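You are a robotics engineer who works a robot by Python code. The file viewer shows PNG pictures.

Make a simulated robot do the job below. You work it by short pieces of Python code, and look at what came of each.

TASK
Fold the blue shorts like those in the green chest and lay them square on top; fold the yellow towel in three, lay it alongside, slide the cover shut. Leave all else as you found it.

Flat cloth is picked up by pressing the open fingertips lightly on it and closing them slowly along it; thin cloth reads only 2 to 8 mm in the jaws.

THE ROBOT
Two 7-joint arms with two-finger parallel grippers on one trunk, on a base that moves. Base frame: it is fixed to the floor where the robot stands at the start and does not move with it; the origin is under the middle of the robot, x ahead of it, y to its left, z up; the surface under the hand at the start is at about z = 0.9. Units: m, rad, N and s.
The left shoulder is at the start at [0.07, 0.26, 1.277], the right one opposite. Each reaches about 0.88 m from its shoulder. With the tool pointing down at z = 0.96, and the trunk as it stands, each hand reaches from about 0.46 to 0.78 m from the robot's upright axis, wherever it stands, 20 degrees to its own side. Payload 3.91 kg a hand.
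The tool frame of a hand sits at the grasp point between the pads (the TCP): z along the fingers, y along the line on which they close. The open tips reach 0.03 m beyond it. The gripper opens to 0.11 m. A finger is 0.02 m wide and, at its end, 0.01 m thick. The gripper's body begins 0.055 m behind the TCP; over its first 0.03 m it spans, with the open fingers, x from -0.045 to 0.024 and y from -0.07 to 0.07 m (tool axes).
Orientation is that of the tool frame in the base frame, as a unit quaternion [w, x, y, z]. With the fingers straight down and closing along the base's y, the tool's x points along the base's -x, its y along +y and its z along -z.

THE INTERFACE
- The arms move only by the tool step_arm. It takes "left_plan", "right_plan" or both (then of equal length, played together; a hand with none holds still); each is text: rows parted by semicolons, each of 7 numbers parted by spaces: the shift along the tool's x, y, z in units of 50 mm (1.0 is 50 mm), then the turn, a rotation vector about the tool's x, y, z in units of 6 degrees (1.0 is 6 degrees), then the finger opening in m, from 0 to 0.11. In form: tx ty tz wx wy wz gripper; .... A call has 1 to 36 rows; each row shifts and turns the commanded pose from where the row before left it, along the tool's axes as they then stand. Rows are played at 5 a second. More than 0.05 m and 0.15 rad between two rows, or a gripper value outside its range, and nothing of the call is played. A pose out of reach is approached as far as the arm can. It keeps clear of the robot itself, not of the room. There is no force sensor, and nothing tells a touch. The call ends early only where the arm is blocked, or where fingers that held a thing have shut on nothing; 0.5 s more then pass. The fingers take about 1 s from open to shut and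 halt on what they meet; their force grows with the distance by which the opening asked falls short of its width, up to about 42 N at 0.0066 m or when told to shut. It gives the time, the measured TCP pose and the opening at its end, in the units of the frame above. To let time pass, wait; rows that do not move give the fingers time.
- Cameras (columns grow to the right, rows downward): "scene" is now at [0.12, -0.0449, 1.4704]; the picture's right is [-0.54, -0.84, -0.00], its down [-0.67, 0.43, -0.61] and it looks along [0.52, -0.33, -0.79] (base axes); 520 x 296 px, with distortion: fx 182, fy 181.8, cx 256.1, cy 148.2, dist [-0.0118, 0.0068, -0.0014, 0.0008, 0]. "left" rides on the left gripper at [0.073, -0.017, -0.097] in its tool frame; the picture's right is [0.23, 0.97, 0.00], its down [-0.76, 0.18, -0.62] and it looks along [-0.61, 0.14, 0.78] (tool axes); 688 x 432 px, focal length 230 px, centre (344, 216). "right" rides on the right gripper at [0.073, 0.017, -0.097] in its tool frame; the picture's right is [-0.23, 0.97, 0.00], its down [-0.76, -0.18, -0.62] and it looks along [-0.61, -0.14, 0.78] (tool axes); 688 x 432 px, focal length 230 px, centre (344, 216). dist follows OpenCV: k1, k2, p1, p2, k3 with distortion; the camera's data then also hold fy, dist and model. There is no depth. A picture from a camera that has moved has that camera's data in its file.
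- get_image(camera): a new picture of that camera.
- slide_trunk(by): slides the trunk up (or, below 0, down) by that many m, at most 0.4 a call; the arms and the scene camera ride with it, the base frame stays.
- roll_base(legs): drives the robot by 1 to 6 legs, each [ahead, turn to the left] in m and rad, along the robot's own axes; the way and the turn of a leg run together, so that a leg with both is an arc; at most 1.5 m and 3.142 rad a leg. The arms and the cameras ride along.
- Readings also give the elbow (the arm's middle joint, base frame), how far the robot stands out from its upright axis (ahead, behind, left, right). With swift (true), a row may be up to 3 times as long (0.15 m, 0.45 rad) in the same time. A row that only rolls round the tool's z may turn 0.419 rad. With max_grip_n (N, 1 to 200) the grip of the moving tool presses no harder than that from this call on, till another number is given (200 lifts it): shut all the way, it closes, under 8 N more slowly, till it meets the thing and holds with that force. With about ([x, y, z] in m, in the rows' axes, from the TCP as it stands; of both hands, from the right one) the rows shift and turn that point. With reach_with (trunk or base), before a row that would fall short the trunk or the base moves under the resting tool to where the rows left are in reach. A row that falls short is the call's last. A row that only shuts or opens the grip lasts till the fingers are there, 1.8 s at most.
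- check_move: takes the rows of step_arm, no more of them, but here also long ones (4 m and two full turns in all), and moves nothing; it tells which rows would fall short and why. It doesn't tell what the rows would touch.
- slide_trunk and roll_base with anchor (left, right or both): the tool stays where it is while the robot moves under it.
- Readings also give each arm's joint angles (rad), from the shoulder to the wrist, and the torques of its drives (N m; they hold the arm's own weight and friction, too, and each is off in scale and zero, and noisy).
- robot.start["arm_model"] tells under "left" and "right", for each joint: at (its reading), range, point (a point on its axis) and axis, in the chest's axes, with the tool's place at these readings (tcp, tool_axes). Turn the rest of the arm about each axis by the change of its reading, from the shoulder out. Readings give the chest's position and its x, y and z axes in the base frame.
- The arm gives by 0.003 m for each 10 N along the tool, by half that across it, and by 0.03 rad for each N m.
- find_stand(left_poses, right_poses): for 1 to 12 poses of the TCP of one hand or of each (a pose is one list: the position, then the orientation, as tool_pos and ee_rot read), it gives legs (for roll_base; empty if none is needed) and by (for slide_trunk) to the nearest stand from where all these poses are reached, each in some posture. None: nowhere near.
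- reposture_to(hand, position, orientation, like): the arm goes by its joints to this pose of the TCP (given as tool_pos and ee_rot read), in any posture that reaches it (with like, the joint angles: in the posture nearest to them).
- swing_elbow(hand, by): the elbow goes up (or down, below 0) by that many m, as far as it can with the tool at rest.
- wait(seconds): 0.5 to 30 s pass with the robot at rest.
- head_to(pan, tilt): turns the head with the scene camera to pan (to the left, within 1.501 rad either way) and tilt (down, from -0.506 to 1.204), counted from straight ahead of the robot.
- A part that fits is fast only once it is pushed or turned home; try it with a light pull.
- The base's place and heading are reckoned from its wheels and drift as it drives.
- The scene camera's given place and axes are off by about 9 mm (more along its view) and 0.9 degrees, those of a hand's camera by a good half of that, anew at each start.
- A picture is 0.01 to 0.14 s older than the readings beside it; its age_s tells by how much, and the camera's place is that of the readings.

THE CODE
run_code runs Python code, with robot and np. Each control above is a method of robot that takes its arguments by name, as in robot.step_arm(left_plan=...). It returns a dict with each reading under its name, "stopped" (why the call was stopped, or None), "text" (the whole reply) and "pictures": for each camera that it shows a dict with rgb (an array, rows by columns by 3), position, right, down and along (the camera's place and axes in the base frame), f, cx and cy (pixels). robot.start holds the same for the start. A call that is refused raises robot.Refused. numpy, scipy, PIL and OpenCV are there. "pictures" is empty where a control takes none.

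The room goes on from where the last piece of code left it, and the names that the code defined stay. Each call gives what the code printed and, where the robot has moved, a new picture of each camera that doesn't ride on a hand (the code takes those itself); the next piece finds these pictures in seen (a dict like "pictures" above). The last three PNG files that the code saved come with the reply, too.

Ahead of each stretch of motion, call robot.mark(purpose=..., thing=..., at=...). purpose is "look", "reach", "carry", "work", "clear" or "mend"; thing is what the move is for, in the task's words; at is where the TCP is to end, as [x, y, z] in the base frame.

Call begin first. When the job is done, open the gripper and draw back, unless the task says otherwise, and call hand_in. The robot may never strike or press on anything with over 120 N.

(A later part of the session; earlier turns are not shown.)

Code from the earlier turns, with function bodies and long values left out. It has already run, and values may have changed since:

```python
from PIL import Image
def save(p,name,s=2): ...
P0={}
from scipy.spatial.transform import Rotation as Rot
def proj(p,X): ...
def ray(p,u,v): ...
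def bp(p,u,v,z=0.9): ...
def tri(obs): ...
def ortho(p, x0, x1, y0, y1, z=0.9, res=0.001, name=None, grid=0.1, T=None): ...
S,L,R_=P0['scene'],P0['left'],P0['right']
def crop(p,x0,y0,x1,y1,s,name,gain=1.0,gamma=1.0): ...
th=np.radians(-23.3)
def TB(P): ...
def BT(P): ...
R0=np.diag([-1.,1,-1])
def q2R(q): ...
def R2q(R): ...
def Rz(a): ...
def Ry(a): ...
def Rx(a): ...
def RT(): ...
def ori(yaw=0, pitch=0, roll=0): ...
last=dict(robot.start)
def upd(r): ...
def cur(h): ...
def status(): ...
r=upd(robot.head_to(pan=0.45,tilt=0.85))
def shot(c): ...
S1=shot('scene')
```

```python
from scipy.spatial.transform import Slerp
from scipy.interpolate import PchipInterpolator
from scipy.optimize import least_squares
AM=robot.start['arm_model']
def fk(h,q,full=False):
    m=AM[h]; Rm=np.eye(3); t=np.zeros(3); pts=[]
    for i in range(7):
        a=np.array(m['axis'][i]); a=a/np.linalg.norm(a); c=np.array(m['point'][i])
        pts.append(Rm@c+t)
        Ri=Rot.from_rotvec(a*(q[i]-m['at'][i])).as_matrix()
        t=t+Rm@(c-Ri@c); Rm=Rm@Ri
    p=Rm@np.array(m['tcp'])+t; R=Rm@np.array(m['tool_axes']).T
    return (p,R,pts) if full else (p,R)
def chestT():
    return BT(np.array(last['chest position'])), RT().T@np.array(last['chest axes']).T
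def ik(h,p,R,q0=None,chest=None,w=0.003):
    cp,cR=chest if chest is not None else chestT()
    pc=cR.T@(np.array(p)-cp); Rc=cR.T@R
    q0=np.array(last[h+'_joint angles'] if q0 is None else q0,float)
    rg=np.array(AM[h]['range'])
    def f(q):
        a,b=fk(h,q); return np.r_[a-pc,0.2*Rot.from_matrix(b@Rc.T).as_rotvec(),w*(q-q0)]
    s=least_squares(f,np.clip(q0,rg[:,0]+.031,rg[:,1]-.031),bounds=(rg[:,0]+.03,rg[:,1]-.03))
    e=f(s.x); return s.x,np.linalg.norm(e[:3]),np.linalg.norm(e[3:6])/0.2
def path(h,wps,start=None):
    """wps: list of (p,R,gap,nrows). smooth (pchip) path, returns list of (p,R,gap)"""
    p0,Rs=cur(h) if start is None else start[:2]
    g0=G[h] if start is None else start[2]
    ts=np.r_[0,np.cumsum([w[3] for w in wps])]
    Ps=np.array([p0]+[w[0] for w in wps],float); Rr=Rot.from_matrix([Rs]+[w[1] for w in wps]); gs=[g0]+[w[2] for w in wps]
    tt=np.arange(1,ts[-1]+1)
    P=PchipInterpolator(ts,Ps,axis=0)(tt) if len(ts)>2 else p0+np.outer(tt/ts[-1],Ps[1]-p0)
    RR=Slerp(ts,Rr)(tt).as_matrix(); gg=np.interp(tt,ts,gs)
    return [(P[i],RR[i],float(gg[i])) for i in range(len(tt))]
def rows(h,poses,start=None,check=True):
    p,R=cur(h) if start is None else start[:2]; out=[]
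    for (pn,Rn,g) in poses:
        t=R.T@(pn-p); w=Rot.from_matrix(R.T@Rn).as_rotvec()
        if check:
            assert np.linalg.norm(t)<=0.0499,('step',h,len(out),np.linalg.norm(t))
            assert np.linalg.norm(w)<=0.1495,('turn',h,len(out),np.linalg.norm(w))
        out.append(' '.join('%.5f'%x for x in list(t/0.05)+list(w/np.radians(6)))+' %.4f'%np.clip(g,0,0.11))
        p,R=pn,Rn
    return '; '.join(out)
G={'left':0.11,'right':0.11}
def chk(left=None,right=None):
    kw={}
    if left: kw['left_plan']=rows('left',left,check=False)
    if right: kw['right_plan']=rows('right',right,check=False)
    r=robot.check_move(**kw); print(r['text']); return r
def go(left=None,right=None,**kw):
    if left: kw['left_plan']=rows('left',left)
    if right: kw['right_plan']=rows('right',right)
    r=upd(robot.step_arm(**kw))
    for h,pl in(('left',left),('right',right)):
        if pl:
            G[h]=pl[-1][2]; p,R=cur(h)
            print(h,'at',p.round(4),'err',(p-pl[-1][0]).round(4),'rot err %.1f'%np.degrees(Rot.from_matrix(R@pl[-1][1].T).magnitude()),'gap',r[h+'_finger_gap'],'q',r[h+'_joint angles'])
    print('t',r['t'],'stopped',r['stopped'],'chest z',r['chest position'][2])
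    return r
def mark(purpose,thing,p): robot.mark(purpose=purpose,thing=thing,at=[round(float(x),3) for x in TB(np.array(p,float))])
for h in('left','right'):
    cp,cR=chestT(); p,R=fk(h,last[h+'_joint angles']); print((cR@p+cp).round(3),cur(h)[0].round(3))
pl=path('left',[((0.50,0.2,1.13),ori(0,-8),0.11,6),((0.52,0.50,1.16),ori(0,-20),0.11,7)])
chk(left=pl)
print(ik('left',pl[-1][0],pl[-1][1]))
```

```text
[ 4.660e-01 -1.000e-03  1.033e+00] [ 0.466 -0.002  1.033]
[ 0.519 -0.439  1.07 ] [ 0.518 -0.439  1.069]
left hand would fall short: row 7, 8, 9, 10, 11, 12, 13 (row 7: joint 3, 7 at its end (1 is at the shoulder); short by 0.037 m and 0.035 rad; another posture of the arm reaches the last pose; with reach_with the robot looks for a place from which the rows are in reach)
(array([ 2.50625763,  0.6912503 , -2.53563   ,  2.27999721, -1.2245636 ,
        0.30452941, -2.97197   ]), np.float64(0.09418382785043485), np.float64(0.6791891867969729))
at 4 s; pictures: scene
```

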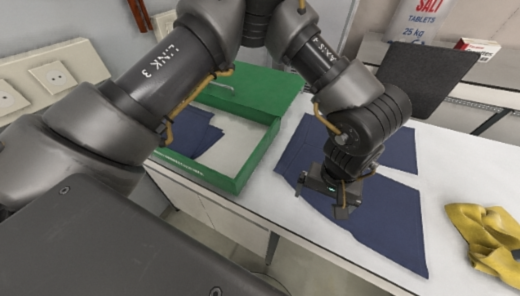

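```python
rng=np.random.default_rng(0)
def margin(h,q):
    rg=np.array(AM[h]['range']); return np.minimum(q-rg[:,0],rg[:,1]-q).min()
def sols(h,p,R,n=40,chest=None):
    rg=np.array(AM[h]['range']); out=[]
    for i in range(n):
        q,e,er=ik(h,p,R,q0=rng.uniform(rg[:,0],rg[:,1]),chest=chest,w=0.0005)
        if e<0.002 and er<0.01: out.append(q)
    return sorted(out,key=lambda q:-margin(h,q))
def show(h,p,R,n=40,k=8,chest=None):
    cp,cR=chest if chest is not None else chestT()
    print(h,p)
    for q in sols(h,p,R,n,chest)[:k]:
        print('  ',q.round(2),'m %.2f'%margin(h,q),'elbow',(cR@fk(h,q,True)[2][3]+cp).round(2))
np.set_printoptions(suppress=True,linewidth=160)
show('left',(0.52,0.50,1.16),ori(0,-20))
show('left',(0.52,0.50,1.16),ori(40,-20))
show('left',(0.60,0.14,0.93),ori(0,0))
show('left',(0.60,0.14,0.93),ori(90,0))
show('left',(0.60,0.14,0.93),ori(-90,0))
show('right',(0.49,-0.29,0.93),ori(0,0))
show('right',(0.49,-0.29,0.93),ori(90,0))
show('right',(0.49,-0.29,0.93),ori(-90,0))
```

```text
left (0.52, 0.5, 1.16)
   [-0.73  2.5   0.38  1.6  -1.33  0.83  2.06] m 0.06 elbow [0.37 0.5  1.49]
   [-0.76  2.46  0.47  1.58 -1.43  0.78  2.02] m 0.04 elbow [0.37 0.51 1.48]
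   [2.41 0.1  2.54 1.72 0.26 1.03 2.75] m 0.03 elbow [0.41 0.34 1.54]
   [2.41 0.1  2.54 1.72 0.26 1.03 2.75] m 0.03 elbow [0.41 0.34 1.54]
   [ 2.28 -0.01  2.25  1.69  0.76  0.98  2.97] m 0.03 elbow [0.44 0.3  1.51]
   [ 2.28 -0.01  2.25  1.69  0.76  0.98  2.97] m 0.03 elbow [0.44 0.3  1.51]
   [-0.71  2.54  0.31  1.62 -1.25  0.86  2.09] m 0.03 elbow [0.37 0.49 1.5 ]
   [-0.77  2.46  0.48  1.58 -1.44  0.78  2.02] m 0.03 elbow [0.37 0.51 1.48]
left (0.52, 0.5, 1.16)
   [ 2.21  0.1   2.09  1.58  1.26  0.91 -2.39] m 0.20 elbow [0.45 0.35 1.49]
   [-0.66  2.42  0.29  1.6  -1.13  0.95  2.77] m 0.15 elbow [0.34 0.53 1.49]
   [-0.63  2.46  0.19  1.62 -1.    0.99  2.83] m 0.10 elbow [0.34 0.52 1.5 ]
   [-0.62  2.48  0.14  1.63 -0.94  1.    2.86] m 0.08 elbow [0.34 0.51 1.51]
   [ 2.13  0.08  1.97  1.54  1.44  0.84 -2.33] m 0.03 elbow [0.47 0.34 1.47]
   [-0.6   2.54  0.04  1.65 -0.78  1.03  2.93] m 0.03 elbow [0.34 0.5  1.52]
   [-0.6   2.54  0.04  1.65 -0.78  1.03  2.93] m 0.03 elbow [0.34 0.5  1.52]
   [-0.6   2.54  0.04  1.65 -0.78  1.03  2.93] m 0.03 elbow [0.34 0.5  1.52]
left (0.6, 0.14, 0.93)
   [ 1.47  0.26 -1.7   1.56 -1.42 -0.09  2.85] m 0.05 elbow [0.51 0.35 1.24]
   [ 1.67  0.2  -2.05  1.62 -1.1   0.07  2.96] m 0.04 elbow [0.52 0.34 1.3 ]
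   [ 1.46  0.26 -1.67  1.55 -1.44 -0.11  2.84] m 0.03 elbow [0.51 0.35 1.23]
left (0.6, 0.14, 0.93)
   [ 1.72  0.18 -2.14  1.63 -1.02  0.11 -1.72] m 0.42 elbow [0.52 0.33 1.31]
   [ 1.85  0.06 -2.42  1.67 -0.72  0.21 -1.59] m 0.14 elbow [0.51 0.29 1.36]
   [ 1.46  0.26 -1.69  1.55 -1.43 -0.1  -1.87] m 0.04 elbow [0.51 0.35 1.23]
   [ 1.9   0.01 -2.54  1.68 -0.59  0.24 -1.54] m 0.03 elbow [0.51 0.27 1.38]
   [ 1.46  0.26 -1.67  1.55 -1.44 -0.11 -1.87] m 0.03 elbow [0.51 0.35 1.23]
   [ 1.46  0.26 -1.67  1.55 -1.44 -0.11 -1.87] m 0.03 elbow [0.51 0.35 1.23]
   [ 1.9   0.01 -2.54  1.68 -0.59  0.24 -1.54] m 0.03 elbow [0.51 0.27 1.38]
   [ 1.46  0.26 -1.67  1.55 -1.44 -0.11 -1.87] m 0.03 elbow [0.51 0.35 1.23]
left (0.6, 0.14, 0.93)
   [ 1.62  0.22 -1.96  1.6  -1.19  0.03  1.36] m 0.27 elbow [0.52 0.34 1.28]
   [ 1.88  0.04 -2.48  1.68 -0.66  0.22  1.58] m 0.09 elbow [0.51 0.28 1.37]
   [ 1.46  0.26 -1.67  1.55 -1.44 -0.11  1.27] m 0.03 elbow [0.51 0.35 1.23]
   [ 1.46  0.26 -1.67  1.55 -1.44 -0.11  1.27] m 0.03 elbow [0.51 0.35 1.23]
   [ 1.46  0.26 -1.67  1.55 -1.44 -0.11  1.27] m 0.03 elbow [0.51 0.35 1.23]
   [ 1.46  0.26 -1.67  1.55 -1.44 -0.11  1.27] m 0.03 elbow [0.51 0.35 1.23]
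   [ 1.46  0.26 -1.67  1.55 -1.44 -0.11  1.27] m 0.03 elbow [0.51 0.35 1.23]
right (0.49, -0.29, 0.93)
   [ 1.56  0.87 -1.9   2.18 -1.3  -0.19  2.87] m 0.13 elbow [ 0.43 -0.5   1.26]
   [ 1.71  0.82 -2.14  2.18 -1.13 -0.18  2.89] m 0.11 elbow [ 0.44 -0.49  1.3 ]
   [ 1.48  0.88 -1.77  2.17 -1.38 -0.2   2.87] m 0.09 elbow [ 0.42 -0.51  1.25]
   [ 1.42  0.89 -1.68  2.17 -1.44 -0.21  2.87] m 0.03 elbow [ 0.42 -0.51  1.23]
   [ 1.42  0.89 -1.68  2.17 -1.44 -0.21  2.87] m 0.03 elbow [ 0.42 -0.51  1.23]
   [ 1.42  0.89 -1.68  2.17 -1.44 -0.21  2.87] m 0.03 elbow [ 0.42 -0.51  1.23]
   [ 1.42  0.89 -1.68  2.17 -1.44 -0.21  2.87] m 0.03 elbow [ 0.42 -0.51  1.23]
   [ 1.42  0.89 -1.68  2.17 -1.44 -0.21  2.87] m 0.03 elbow [ 0.42 -0.51  1.23]
right (0.49, -0.29, 0.93)
   [ 1.68  0.83 -2.08  2.18 -1.17 -0.18  1.31] m 0.30 elbow [ 0.44 -0.5   1.29]
   [ 1.6   0.86 -1.96  2.18 -1.25 -0.19  1.31] m 0.21 elbow [ 0.43 -0.5   1.27]
   [ 1.5   0.88 -1.81  2.17 -1.35 -0.2   1.3 ] m 0.11 elbow [ 0.42 -0.51  1.25]
   [ 1.42  0.89 -1.68  2.17 -1.43 -0.21  1.3 ] m 0.03 elbow [ 0.42 -0.51  1.23]
   [ 1.42  0.89 -1.68  2.17 -1.44 -0.21  1.3 ] m 0.03 elbow [ 0.42 -0.51  1.23]
   [ 1.84 -0.37  2.37  2.19  0.85 -0.16  1.51] m 0.03 elbow [ 0.51 -0.12  1.35]
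   [ 1.42  0.89 -1.68  2.17 -1.44 -0.21  1.3 ] m 0.03 elbow [ 0.42 -0.51  1.23]
   [ 1.42  0.89 -1.68  2.17 -1.44 -0.21  1.3 ] m 0.03 elbow [ 0.42 -0.51  1.23]
right (0.49, -0.29, 0.93)
   [ 1.72  0.81 -2.15  2.18 -1.12 -0.18 -1.82] m 0.33 elbow [ 0.44 -0.49  1.3 ]
   [ 1.61  0.85 -1.98  2.18 -1.24 -0.19 -1.83] m 0.22 elbow [ 0.43 -0.5   1.28]
   [ 1.59  0.86 -1.94  2.18 -1.27 -0.19 -1.83] m 0.20 elbow [ 0.43 -0.5   1.27]
   [ 1.84  0.74 -2.37  2.19 -0.95 -0.16 -1.81] m 0.20 elbow [ 0.45 -0.47  1.33]
   [ 1.89  0.7  -2.46  2.19 -0.87 -0.16 -1.8 ] m 0.11 elbow [ 0.45 -0.46  1.35]
   [ 1.86 -0.36  2.39  2.19  0.82 -0.15 -1.63] m 0.04 elbow [ 0.51 -0.12  1.36]
   [ 1.93 -0.28  2.54  2.19  0.67 -0.14 -1.65] m 0.03 elbow [ 0.51 -0.15  1.38]
   [ 1.42  0.89 -1.68  2.17 -1.44 -0.21 -1.85] m 0.03 elbow [ 0.42 -0.51  1.23]
at 4 s; pictures: none, as the robot has not moved
```

```python
pl=path('left',[((0.54,0.20,1.12),ori(45,0),0.11,6),((0.60,0.50,1.15),ori(90,-8),0.11,7)])
chk(left=pl)
```

```text
every row is in reach
at 4 s; pictures: scene
```

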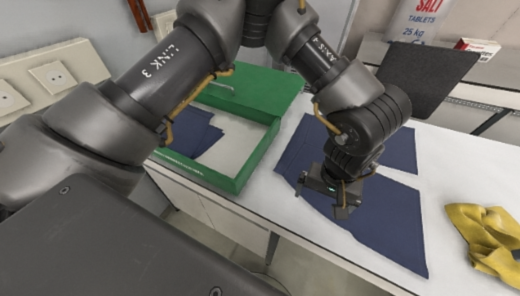

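```python
mark("look","the folded shorts in the green chest",pl[-1][0])
r=go(left=pl); print(r['pictures'].keys())
L2=shot('left'); S2=shot('scene'); save(L2,'l.png',2)
_=ortho(L2,0.35,0.95,0.25,1.0,z=0.92,res=0.0006,name='o1.png',T=TB,grid=0.05)
save(S2,'s.png',3)
```

```text
left at [0.5994 0.5004 1.1494] err [-0.0006  0.0004 -0.0006] rot err 0.4 gap 0.1101 q [2.258, 0.866, -2.342, 1.457, -1.34, 0.576, -2.667]
t 7.1 stopped None chest z 1.2774
dict_keys([])
at 7 s; pictures: scene, l.png, o1.png, s.png
```

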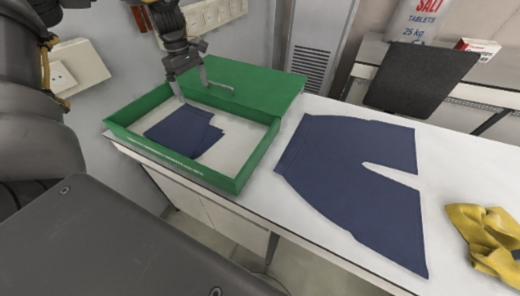

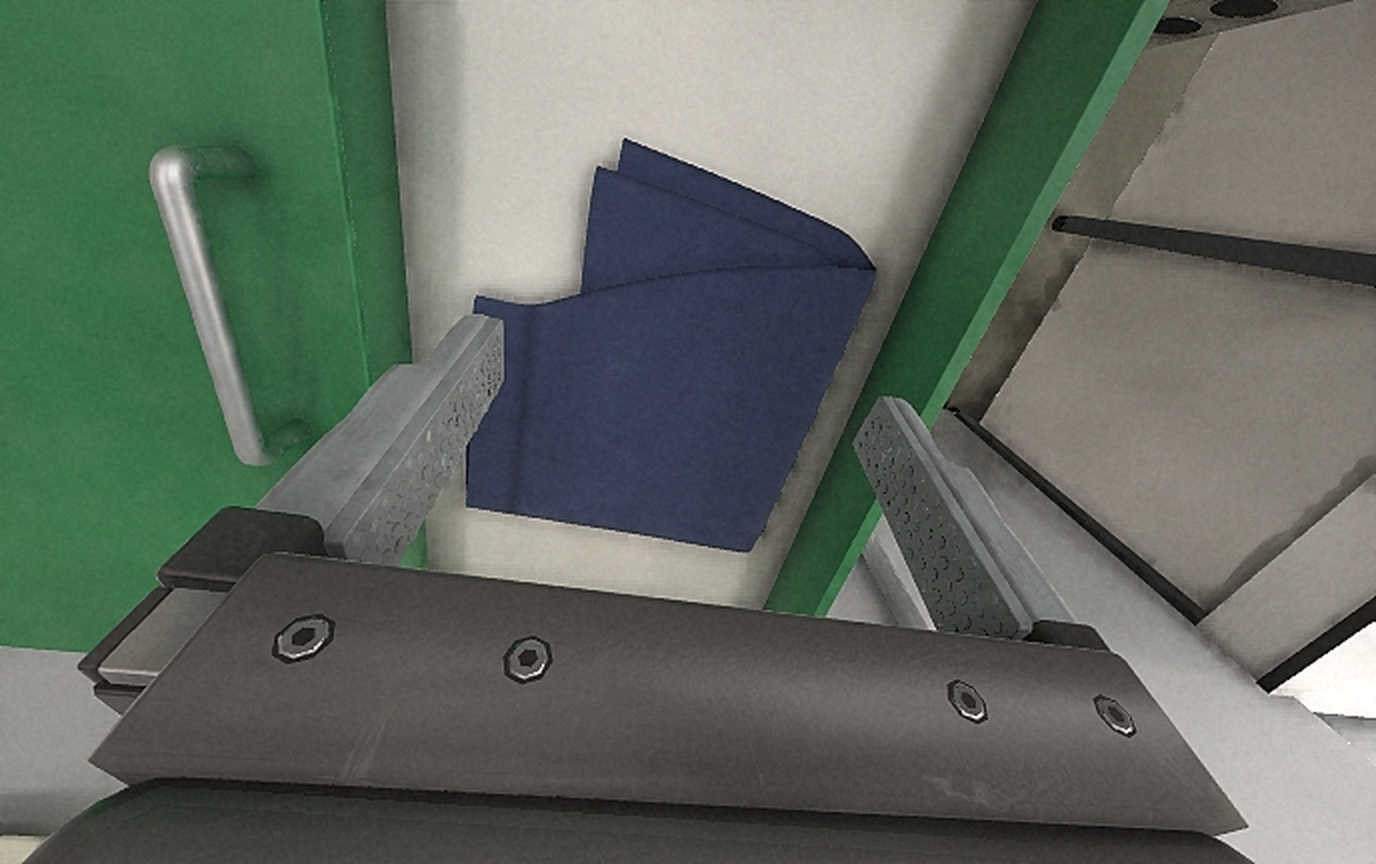

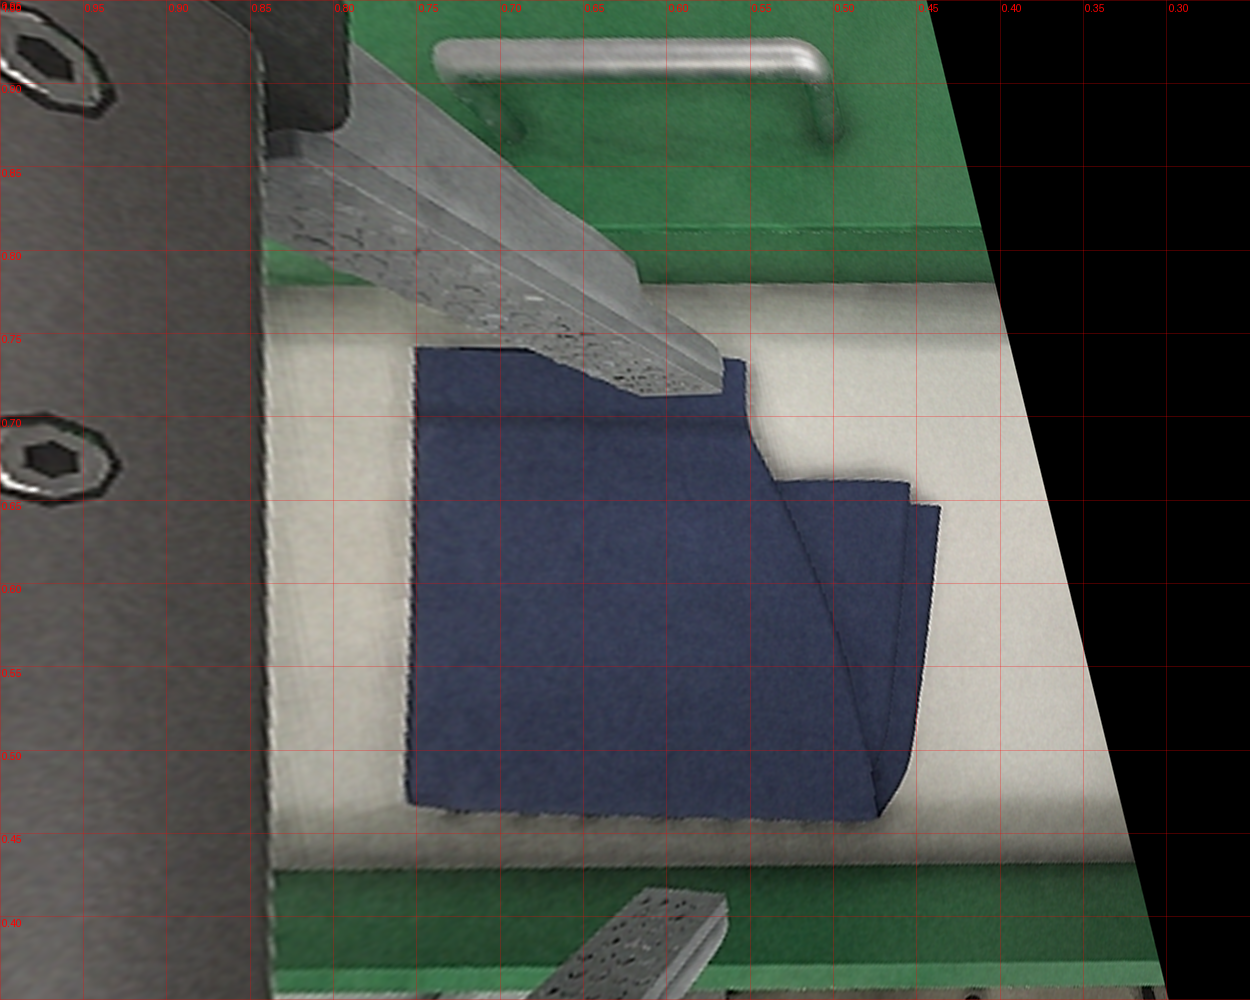

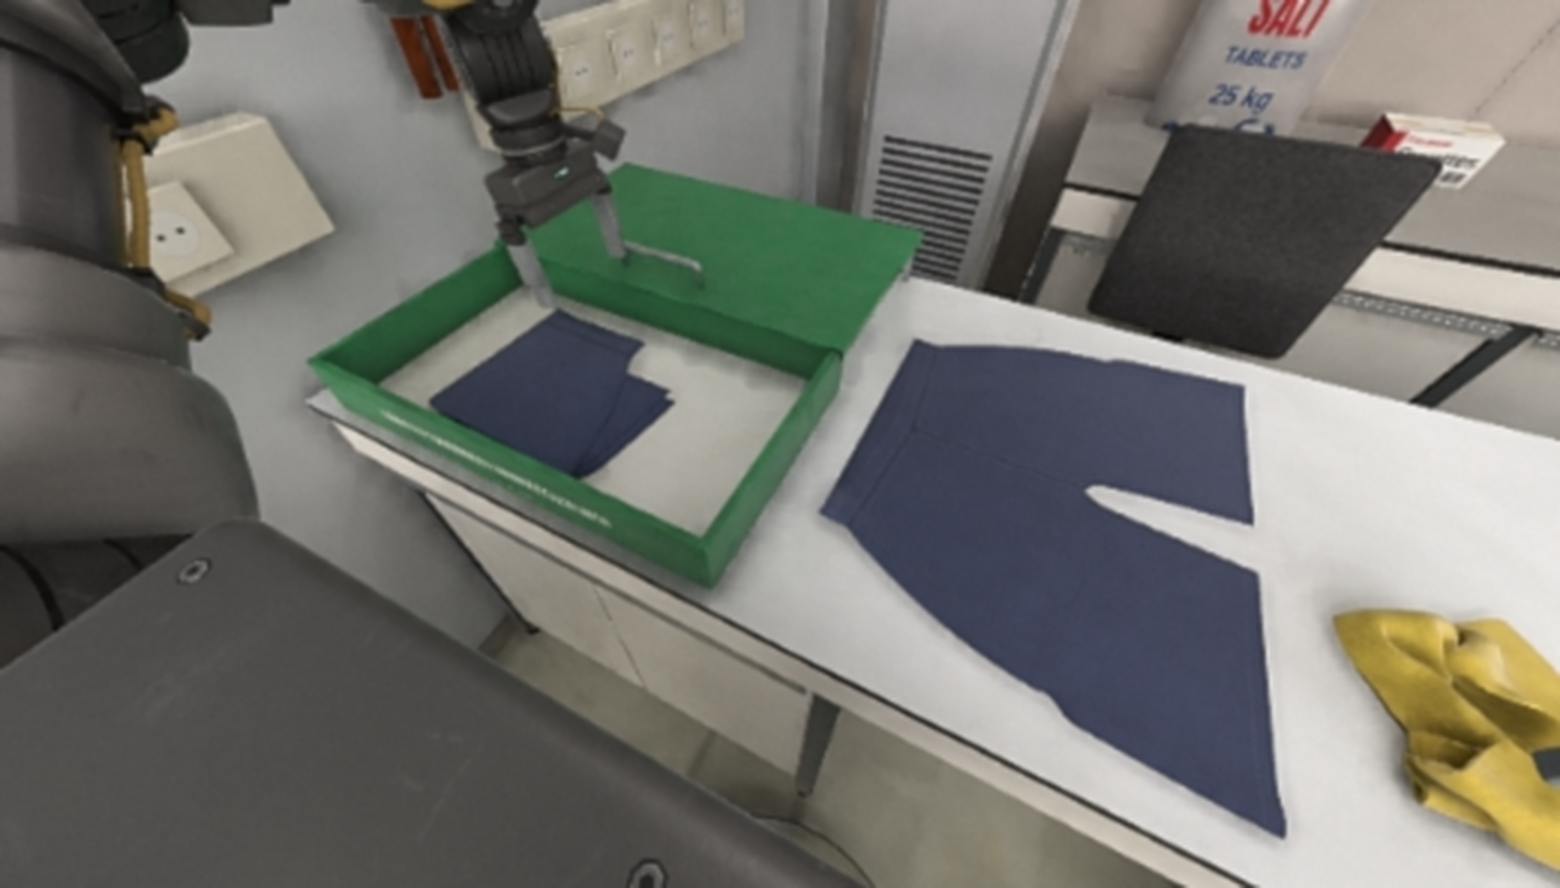

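```python
R2=shot('right')
def TT(obs):
    X,e=tri(obs); return BT(X).round(4),e
print('model waist R',TT([(L2,477/2,295/2),(S2,643/3,341/3)]))
print('model waist L',TT([(L2,467/2,506/2),(S2,558/3,310/3)]))
print('model fold L',TT([(L2,751/2,551/2),(S2,430/3,404/3)]))
print('model hem1',TT([(L2,598/2,166/2),(S2,668/3,388/3)]))
print('model hem2',TT([(L2,625/2,138/2),(S2,674/3,400/3)]))
print('handle R top',TT([(L2,172/2,168/2),(S2,697/3,266/3)]))
print('handle R foot',TT([(L2,243/2,163/2),(S2,699/3,284/3)]))
print('leg foot',BT(bp(S2,803/3,797/3,0)))
crop(L2,210,50,470,300,5,'c1.png',1.8,0.8)
_=ortho(S2,0.3,1.25,-0.6,0.95,z=0.905,res=0.0011,name='o1.png',T=TB,grid=0.1)
_=ortho(R2,0.35,1.0,-0.85,0.0,z=0.905,res=0.0007,name='o2.png',T=TB,grid=0.05)
```

```text
model waist R (array([0.7256, 0.5431, 0.9443]), [array([-1.4, -1.8]), array([-0.6,  0.1])])
model waist L (array([0.7325, 0.7233, 0.9438]), [array([-0.5, -2.7]), array([-0.9, -0.4])])
model fold L (array([0.4778, 0.729 , 0.9439]), [array([-0.2, -1.5]), array([-0.6, -0.4])])
model hem1 (array([0.6587, 0.4522, 0.938 ]), [array([-1.2, -2. ]), array([-0.5,  0.1])])
model hem2 (array([0.6459, 0.4344, 0.9326]), [array([-1.3, -2.2]), array([-0.6,  0.2])])
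handle R top (array([0.8112, 0.4869, 1.0404]), [array([-7.9, -3.9]), array([-0.7,  0.7])])
handle R foot (array([0.8038, 0.4827, 1.0152]), [array([-7.5, -4.6]), array([-0.9,  0.7])])
leg foot [0.43448407 0.08456409 0.        ]
at 7 s; pictures: c1.png, o1.png, o2.png
```

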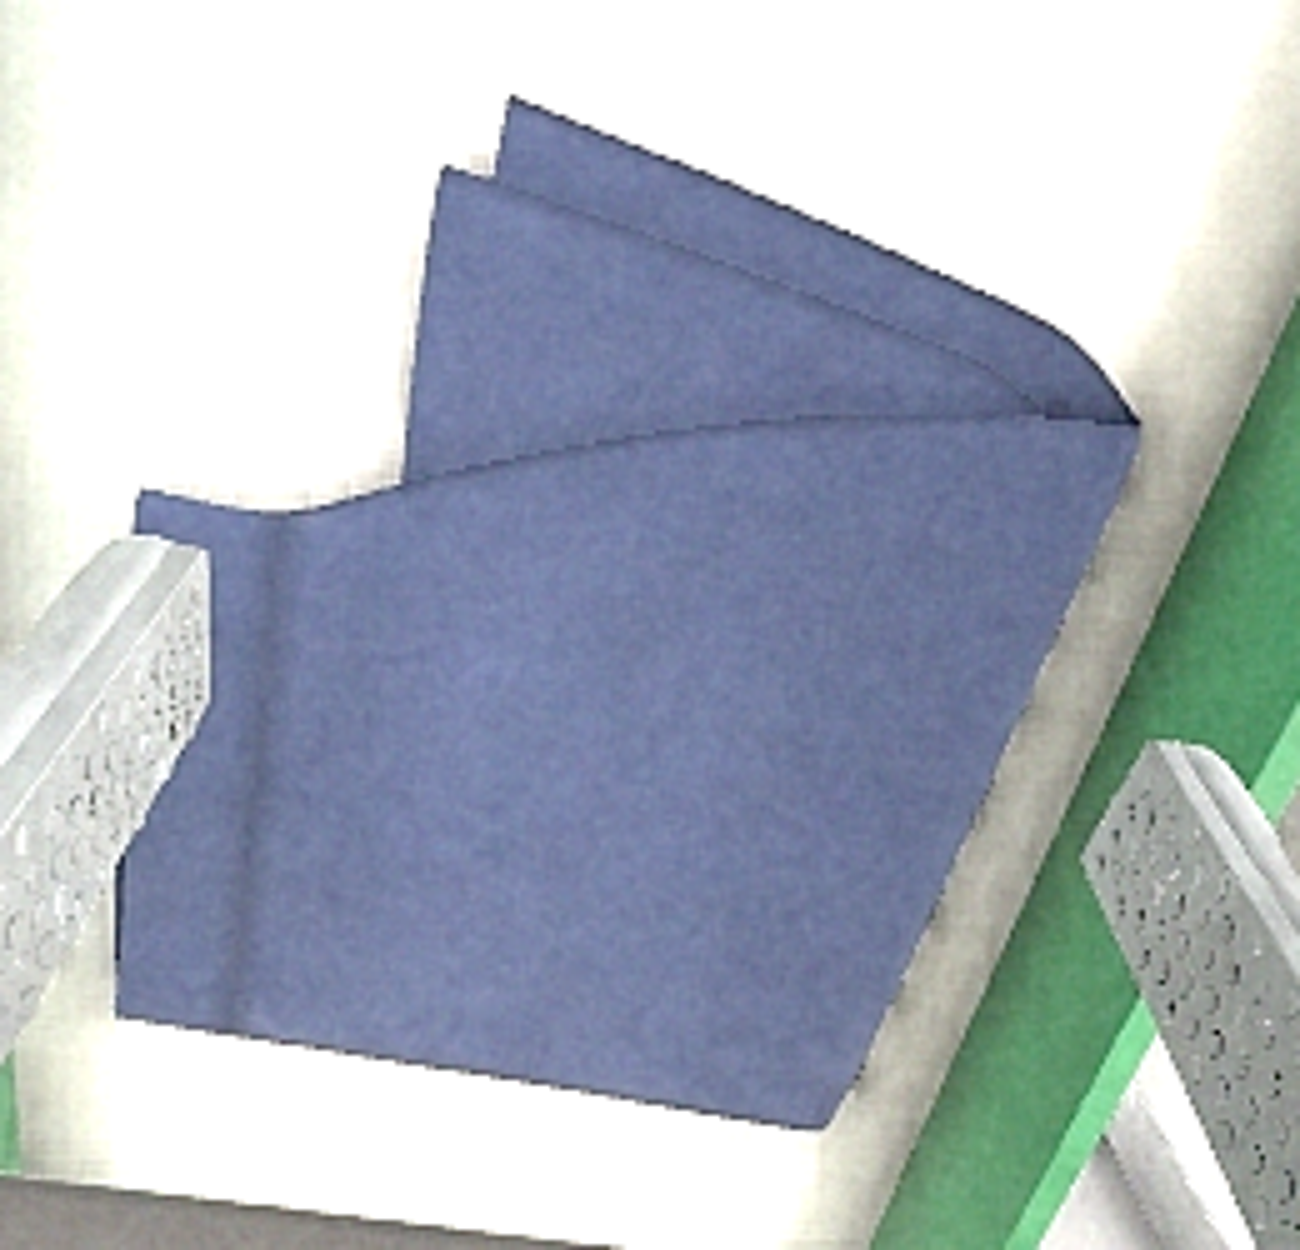

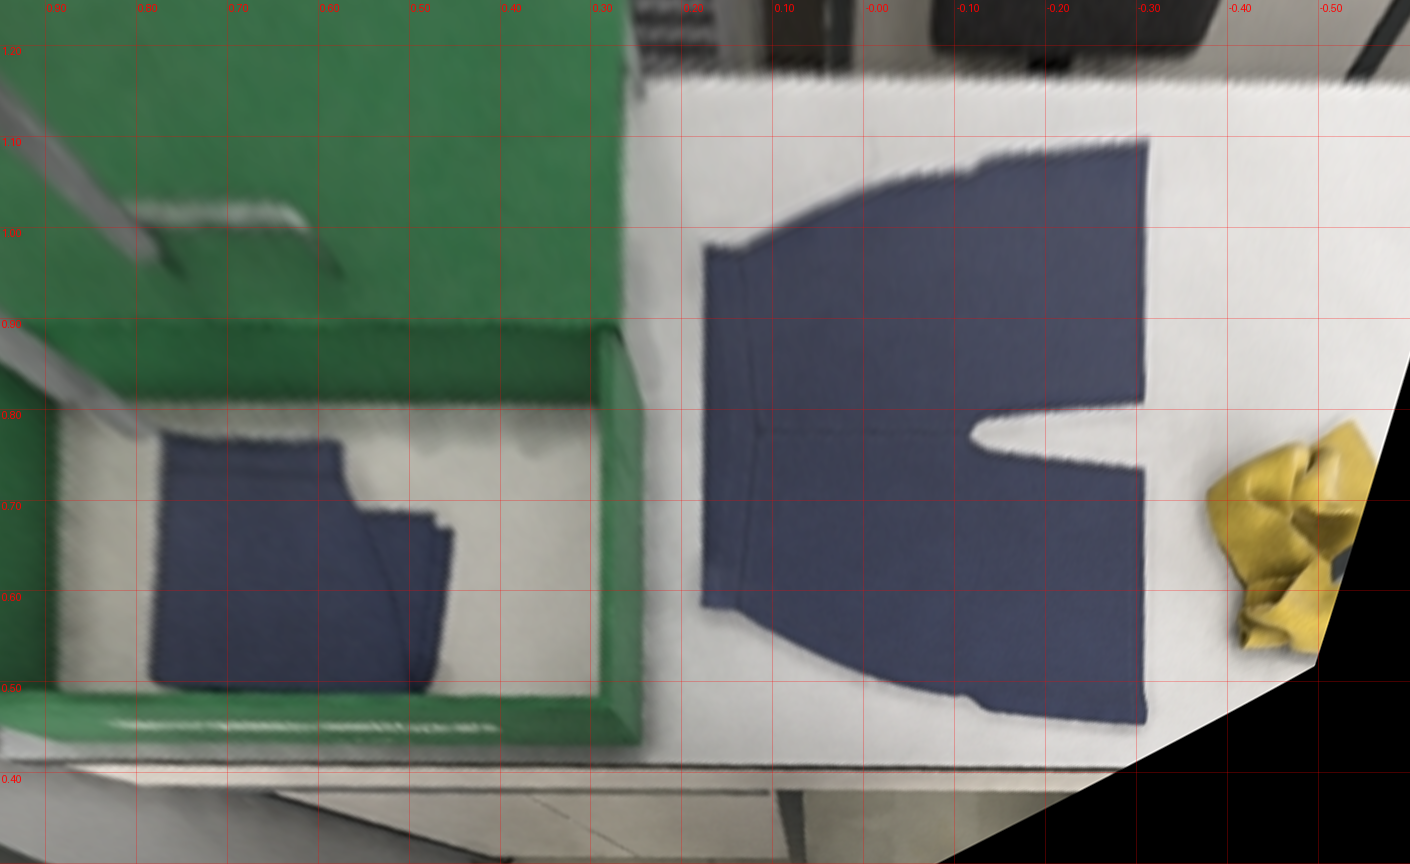

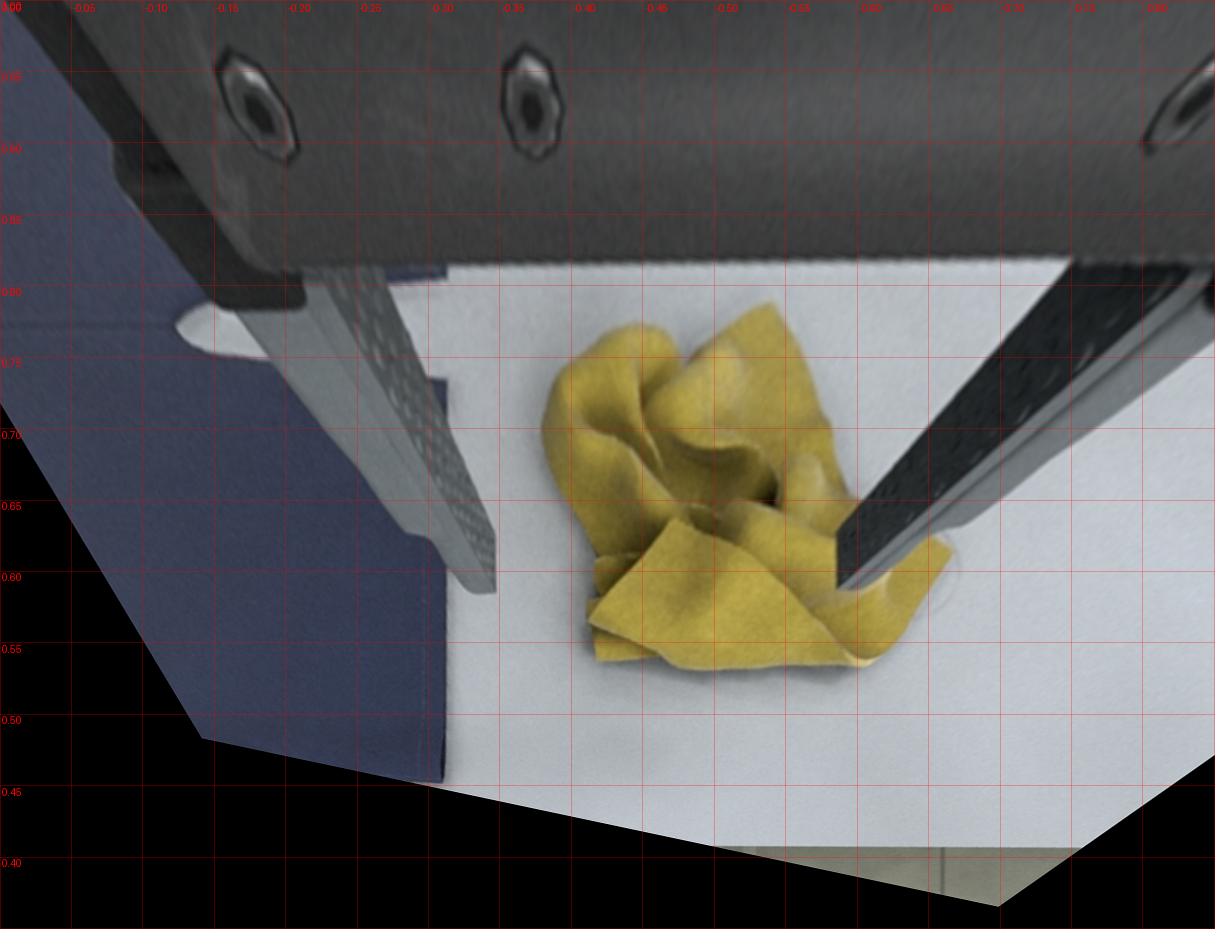

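```python
def oriW(yaw,lu=0,lv=0):
    return Rx(lv)@Ry(-lu)@Rz(yaw)@R0
def tcp(tip,R): return np.array(tip,float)-0.03*R[:,2]
Rg=oriW(180,30)
print(Rg.round(2))
show('left',tcp((0.595,0.135,0.905),Rg),Rg,k=4)
show('right',tcp((0.47,-0.27,0.905),Rg),Rg,k=4)
pl=path('left',[((0.60,0.36,1.12),oriW(110,5),0.09,4),((0.56,0.16,1.04),oriW(170,26),0.05,8),(tcp((0.595,0.135,0.905),Rg),Rg,0.045,5)])
pr=path('right',[((0.50,-0.40,1.07),oriW(60,5),0.09,4),((0.44,-0.28,1.04),oriW(170,26),0.05,8),(tcp((0.47,-0.27,0.905),Rg),Rg,0.045,5)])
chk(left=pl); chk(right=pr)
```

```text
[[ 0.87 -0.    0.5 ]
 [-0.   -1.    0.  ]
 [ 0.5  -0.   -0.87]]
left [0.58       0.135      0.93098076]
   [ 1.65  0.16 -2.13  2.02 -1.17 -0.66  0.25] m 0.30 elbow [0.52 0.32 1.29]
   [ 1.75  0.09 -2.29  2.03 -1.01 -0.63  0.29] m 0.28 elbow [0.52 0.3  1.33]
   [ 0.42  0.22 -0.82  2.05  0.32 -1.83 -2.63] m 0.18 elbow [0.31 0.34 0.94]
   [ 0.24 -0.11 -0.26  2.05 -0.64 -1.84 -2.32] m 0.16 elbow [0.26 0.23 0.92]
right [ 0.455      -0.27        0.93098076]
every row is in reach
right hand would fall short: row 8, 9, 10, 11, 12, 13, 14, 15, 16, 17 (row 8: joint 2, 4 at its end (1 is at the shoulder); short by 0.011 m and 0.122 rad; the last pose is in reach with the trunk moved by 0.05 m; with reach_with the robot looks for a place from which the rows are in reach)
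at 7 s; pictures: scene
```

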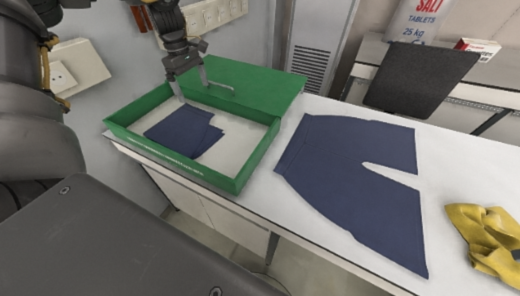

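```python
cp,cR=chestT()
for ln,dz in [(10,0),(15,0),(20,0),(25,0.04),(30,0.08)]:
    Rg=oriW(180,ln); print(ln,dz); show('right',tcp((0.47,-0.275,0.905),Rg),Rg,k=2,n=20,chest=(cp+[0,0,dz],cR))
for ln in (0,-10,-20):
  for dz in (0,0.06):
    Rg=oriW(180,ln); print('end',ln,dz); show('right',tcp((0.78,-0.255,0.92),Rg),Rg,k=1,n=15,chest=(cp+[0,0,dz],cR))
Rg=oriW(180,10); show('right',tcp((0.60,-0.255,1.14),Rg),Rg,k=4,n=30)
```

```text
10 0
right [ 0.46479055 -0.275       0.93454423]
   [ 1.52  0.85 -1.89  2.4  -1.34 -0.46 -0.04] m 0.12 elbow [ 0.43 -0.5   1.25]
   [ 1.88 -0.32  2.5   2.39  0.79 -0.49 -0.2 ] m 0.07 elbow [ 0.51 -0.13  1.37]
15 0
right [ 0.46223543 -0.275       0.93397777]
   [ 1.72  0.77 -2.26  2.45 -1.09 -0.62  0.  ] m 0.07 elbow [ 0.45 -0.48  1.3 ]
   [ 1.49  0.85 -1.89  2.46 -1.38 -0.59  0.03] m 0.06 elbow [ 0.43 -0.5   1.25]
20 0
right [ 0.4597394  -0.275       0.93319078]
   [ 1.83 -0.23  2.54  2.48  0.89 -0.79 -0.42] m 0.03 elbow [ 0.52 -0.17  1.35]
   [ 1.83 -0.23  2.54  2.48  0.89 -0.79 -0.42] m 0.03 elbow [ 0.52 -0.17  1.35]
25 0.04
right [ 0.45732145 -0.275       0.93218923]
   [-0.17 -0.11  0.21  2.41  0.06 -1.8   2.86] m 0.10 elbow [ 0.12 -0.2   0.94]
   [-0.19  0.06  0.03  2.42  0.27 -1.8   2.92] m 0.09 elbow [ 0.12 -0.27  0.94]
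30 0.08
right [ 0.455      -0.275       0.93098076]
   [ 0.96  0.97 -1.71  2.33 -0.99 -1.18 -0.52] m 0.18 elbow [ 0.36 -0.53  1.22]
   [ 1.43 -0.18  2.5   2.34  1.34 -1.17 -0.76] m 0.07 elbow [ 0.52 -0.19  1.28]
end 0 0
right [ 0.78  -0.255  0.95 ]
   [ 1.52  0.06 -2.27  0.28 -1.28  0.64 -1.2 ] m 0.19 elbow [ 0.53 -0.23  1.24]
end 0 0.06
right [ 0.78  -0.255  0.95 ]
   [ 0.95  0.08  0.13  0.7  -0.63 -1.68 -2.63] m 0.33 elbow [ 0.48 -0.27  1.14]
end -10 0
right [ 0.78520945 -0.255       0.94954423]
   [ 1.24 -0.01 -0.08  0.28  0.61 -1.71  2.59] m 0.24 elbow [ 0.52 -0.23  1.18]
end -10 0.06
right [ 0.78520945 -0.255       0.94954423]
   [ 1.2   0.02  0.01  0.18  0.17 -1.54  2.97] m 0.03 elbow [ 0.52 -0.24  1.23]
end -20 0
right [ 0.7902606  -0.255       0.94819078]
end -20 0.06
right [ 0.7902606  -0.255       0.94819078]
right [ 0.59479055 -0.255       1.16954423]
   [-0.91  2.46  1.12  2.   -1.3   0.28 -0.28] m 0.10 elbow [ 0.41 -0.45  1.46]
   [ 2.5  -0.37  2.54  2.03  0.72  0.38  0.11] m 0.03 elbow [ 0.39 -0.12  1.55]
   [ 2.5  -0.37  2.53  2.03  0.72  0.38  0.11] m 0.03 elbow [ 0.39 -0.12  1.55]
   [ 2.5  -0.37  2.53  2.03  0.72  0.38  0.11] m 0.03 elbow [ 0.39 -0.12  1.55]
at 7 s; pictures: none, as the robot has not moved
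```

```python
pl=path('left',[((0.585,0.33,1.13),oriW(105,0),0.10,5)])
mark("reach","blue shorts, near waist corner",(0.58,0.135,0.93))
r=go(left=pl); L3=shot('left'); S3=shot('scene')
pl=path('left',[((0.55,0.17,1.10),oriW(140,0),0.07,6)])
r=go(left=pl); L4=shot('left'); S4=shot('scene')
save(L3,'l3.png',2); save(L4,'l4.png',2); save(S4,'s.png',3)
```

```text
left at [0.5849 0.3305 1.1296] err [-0.0001  0.0005 -0.0004] rot err 0.4 gap 0.0999 q [2.166, 0.648, -2.119, 1.862, -1.285, 0.393, -1.761]
t 8.7 stopped None chest z 1.2762
left at [0.5501 0.1696 1.1   ] err [ 0.0001 -0.0004  0.    ] rot err 0.2 gap 0.0702 q [2.033, 0.346, -1.937, 1.977, -1.218, 0.318, -0.682]
t 10.5 stopped None chest z 1.2777
at 11 s; pictures: scene, l3.png, l4.png, s.png
```

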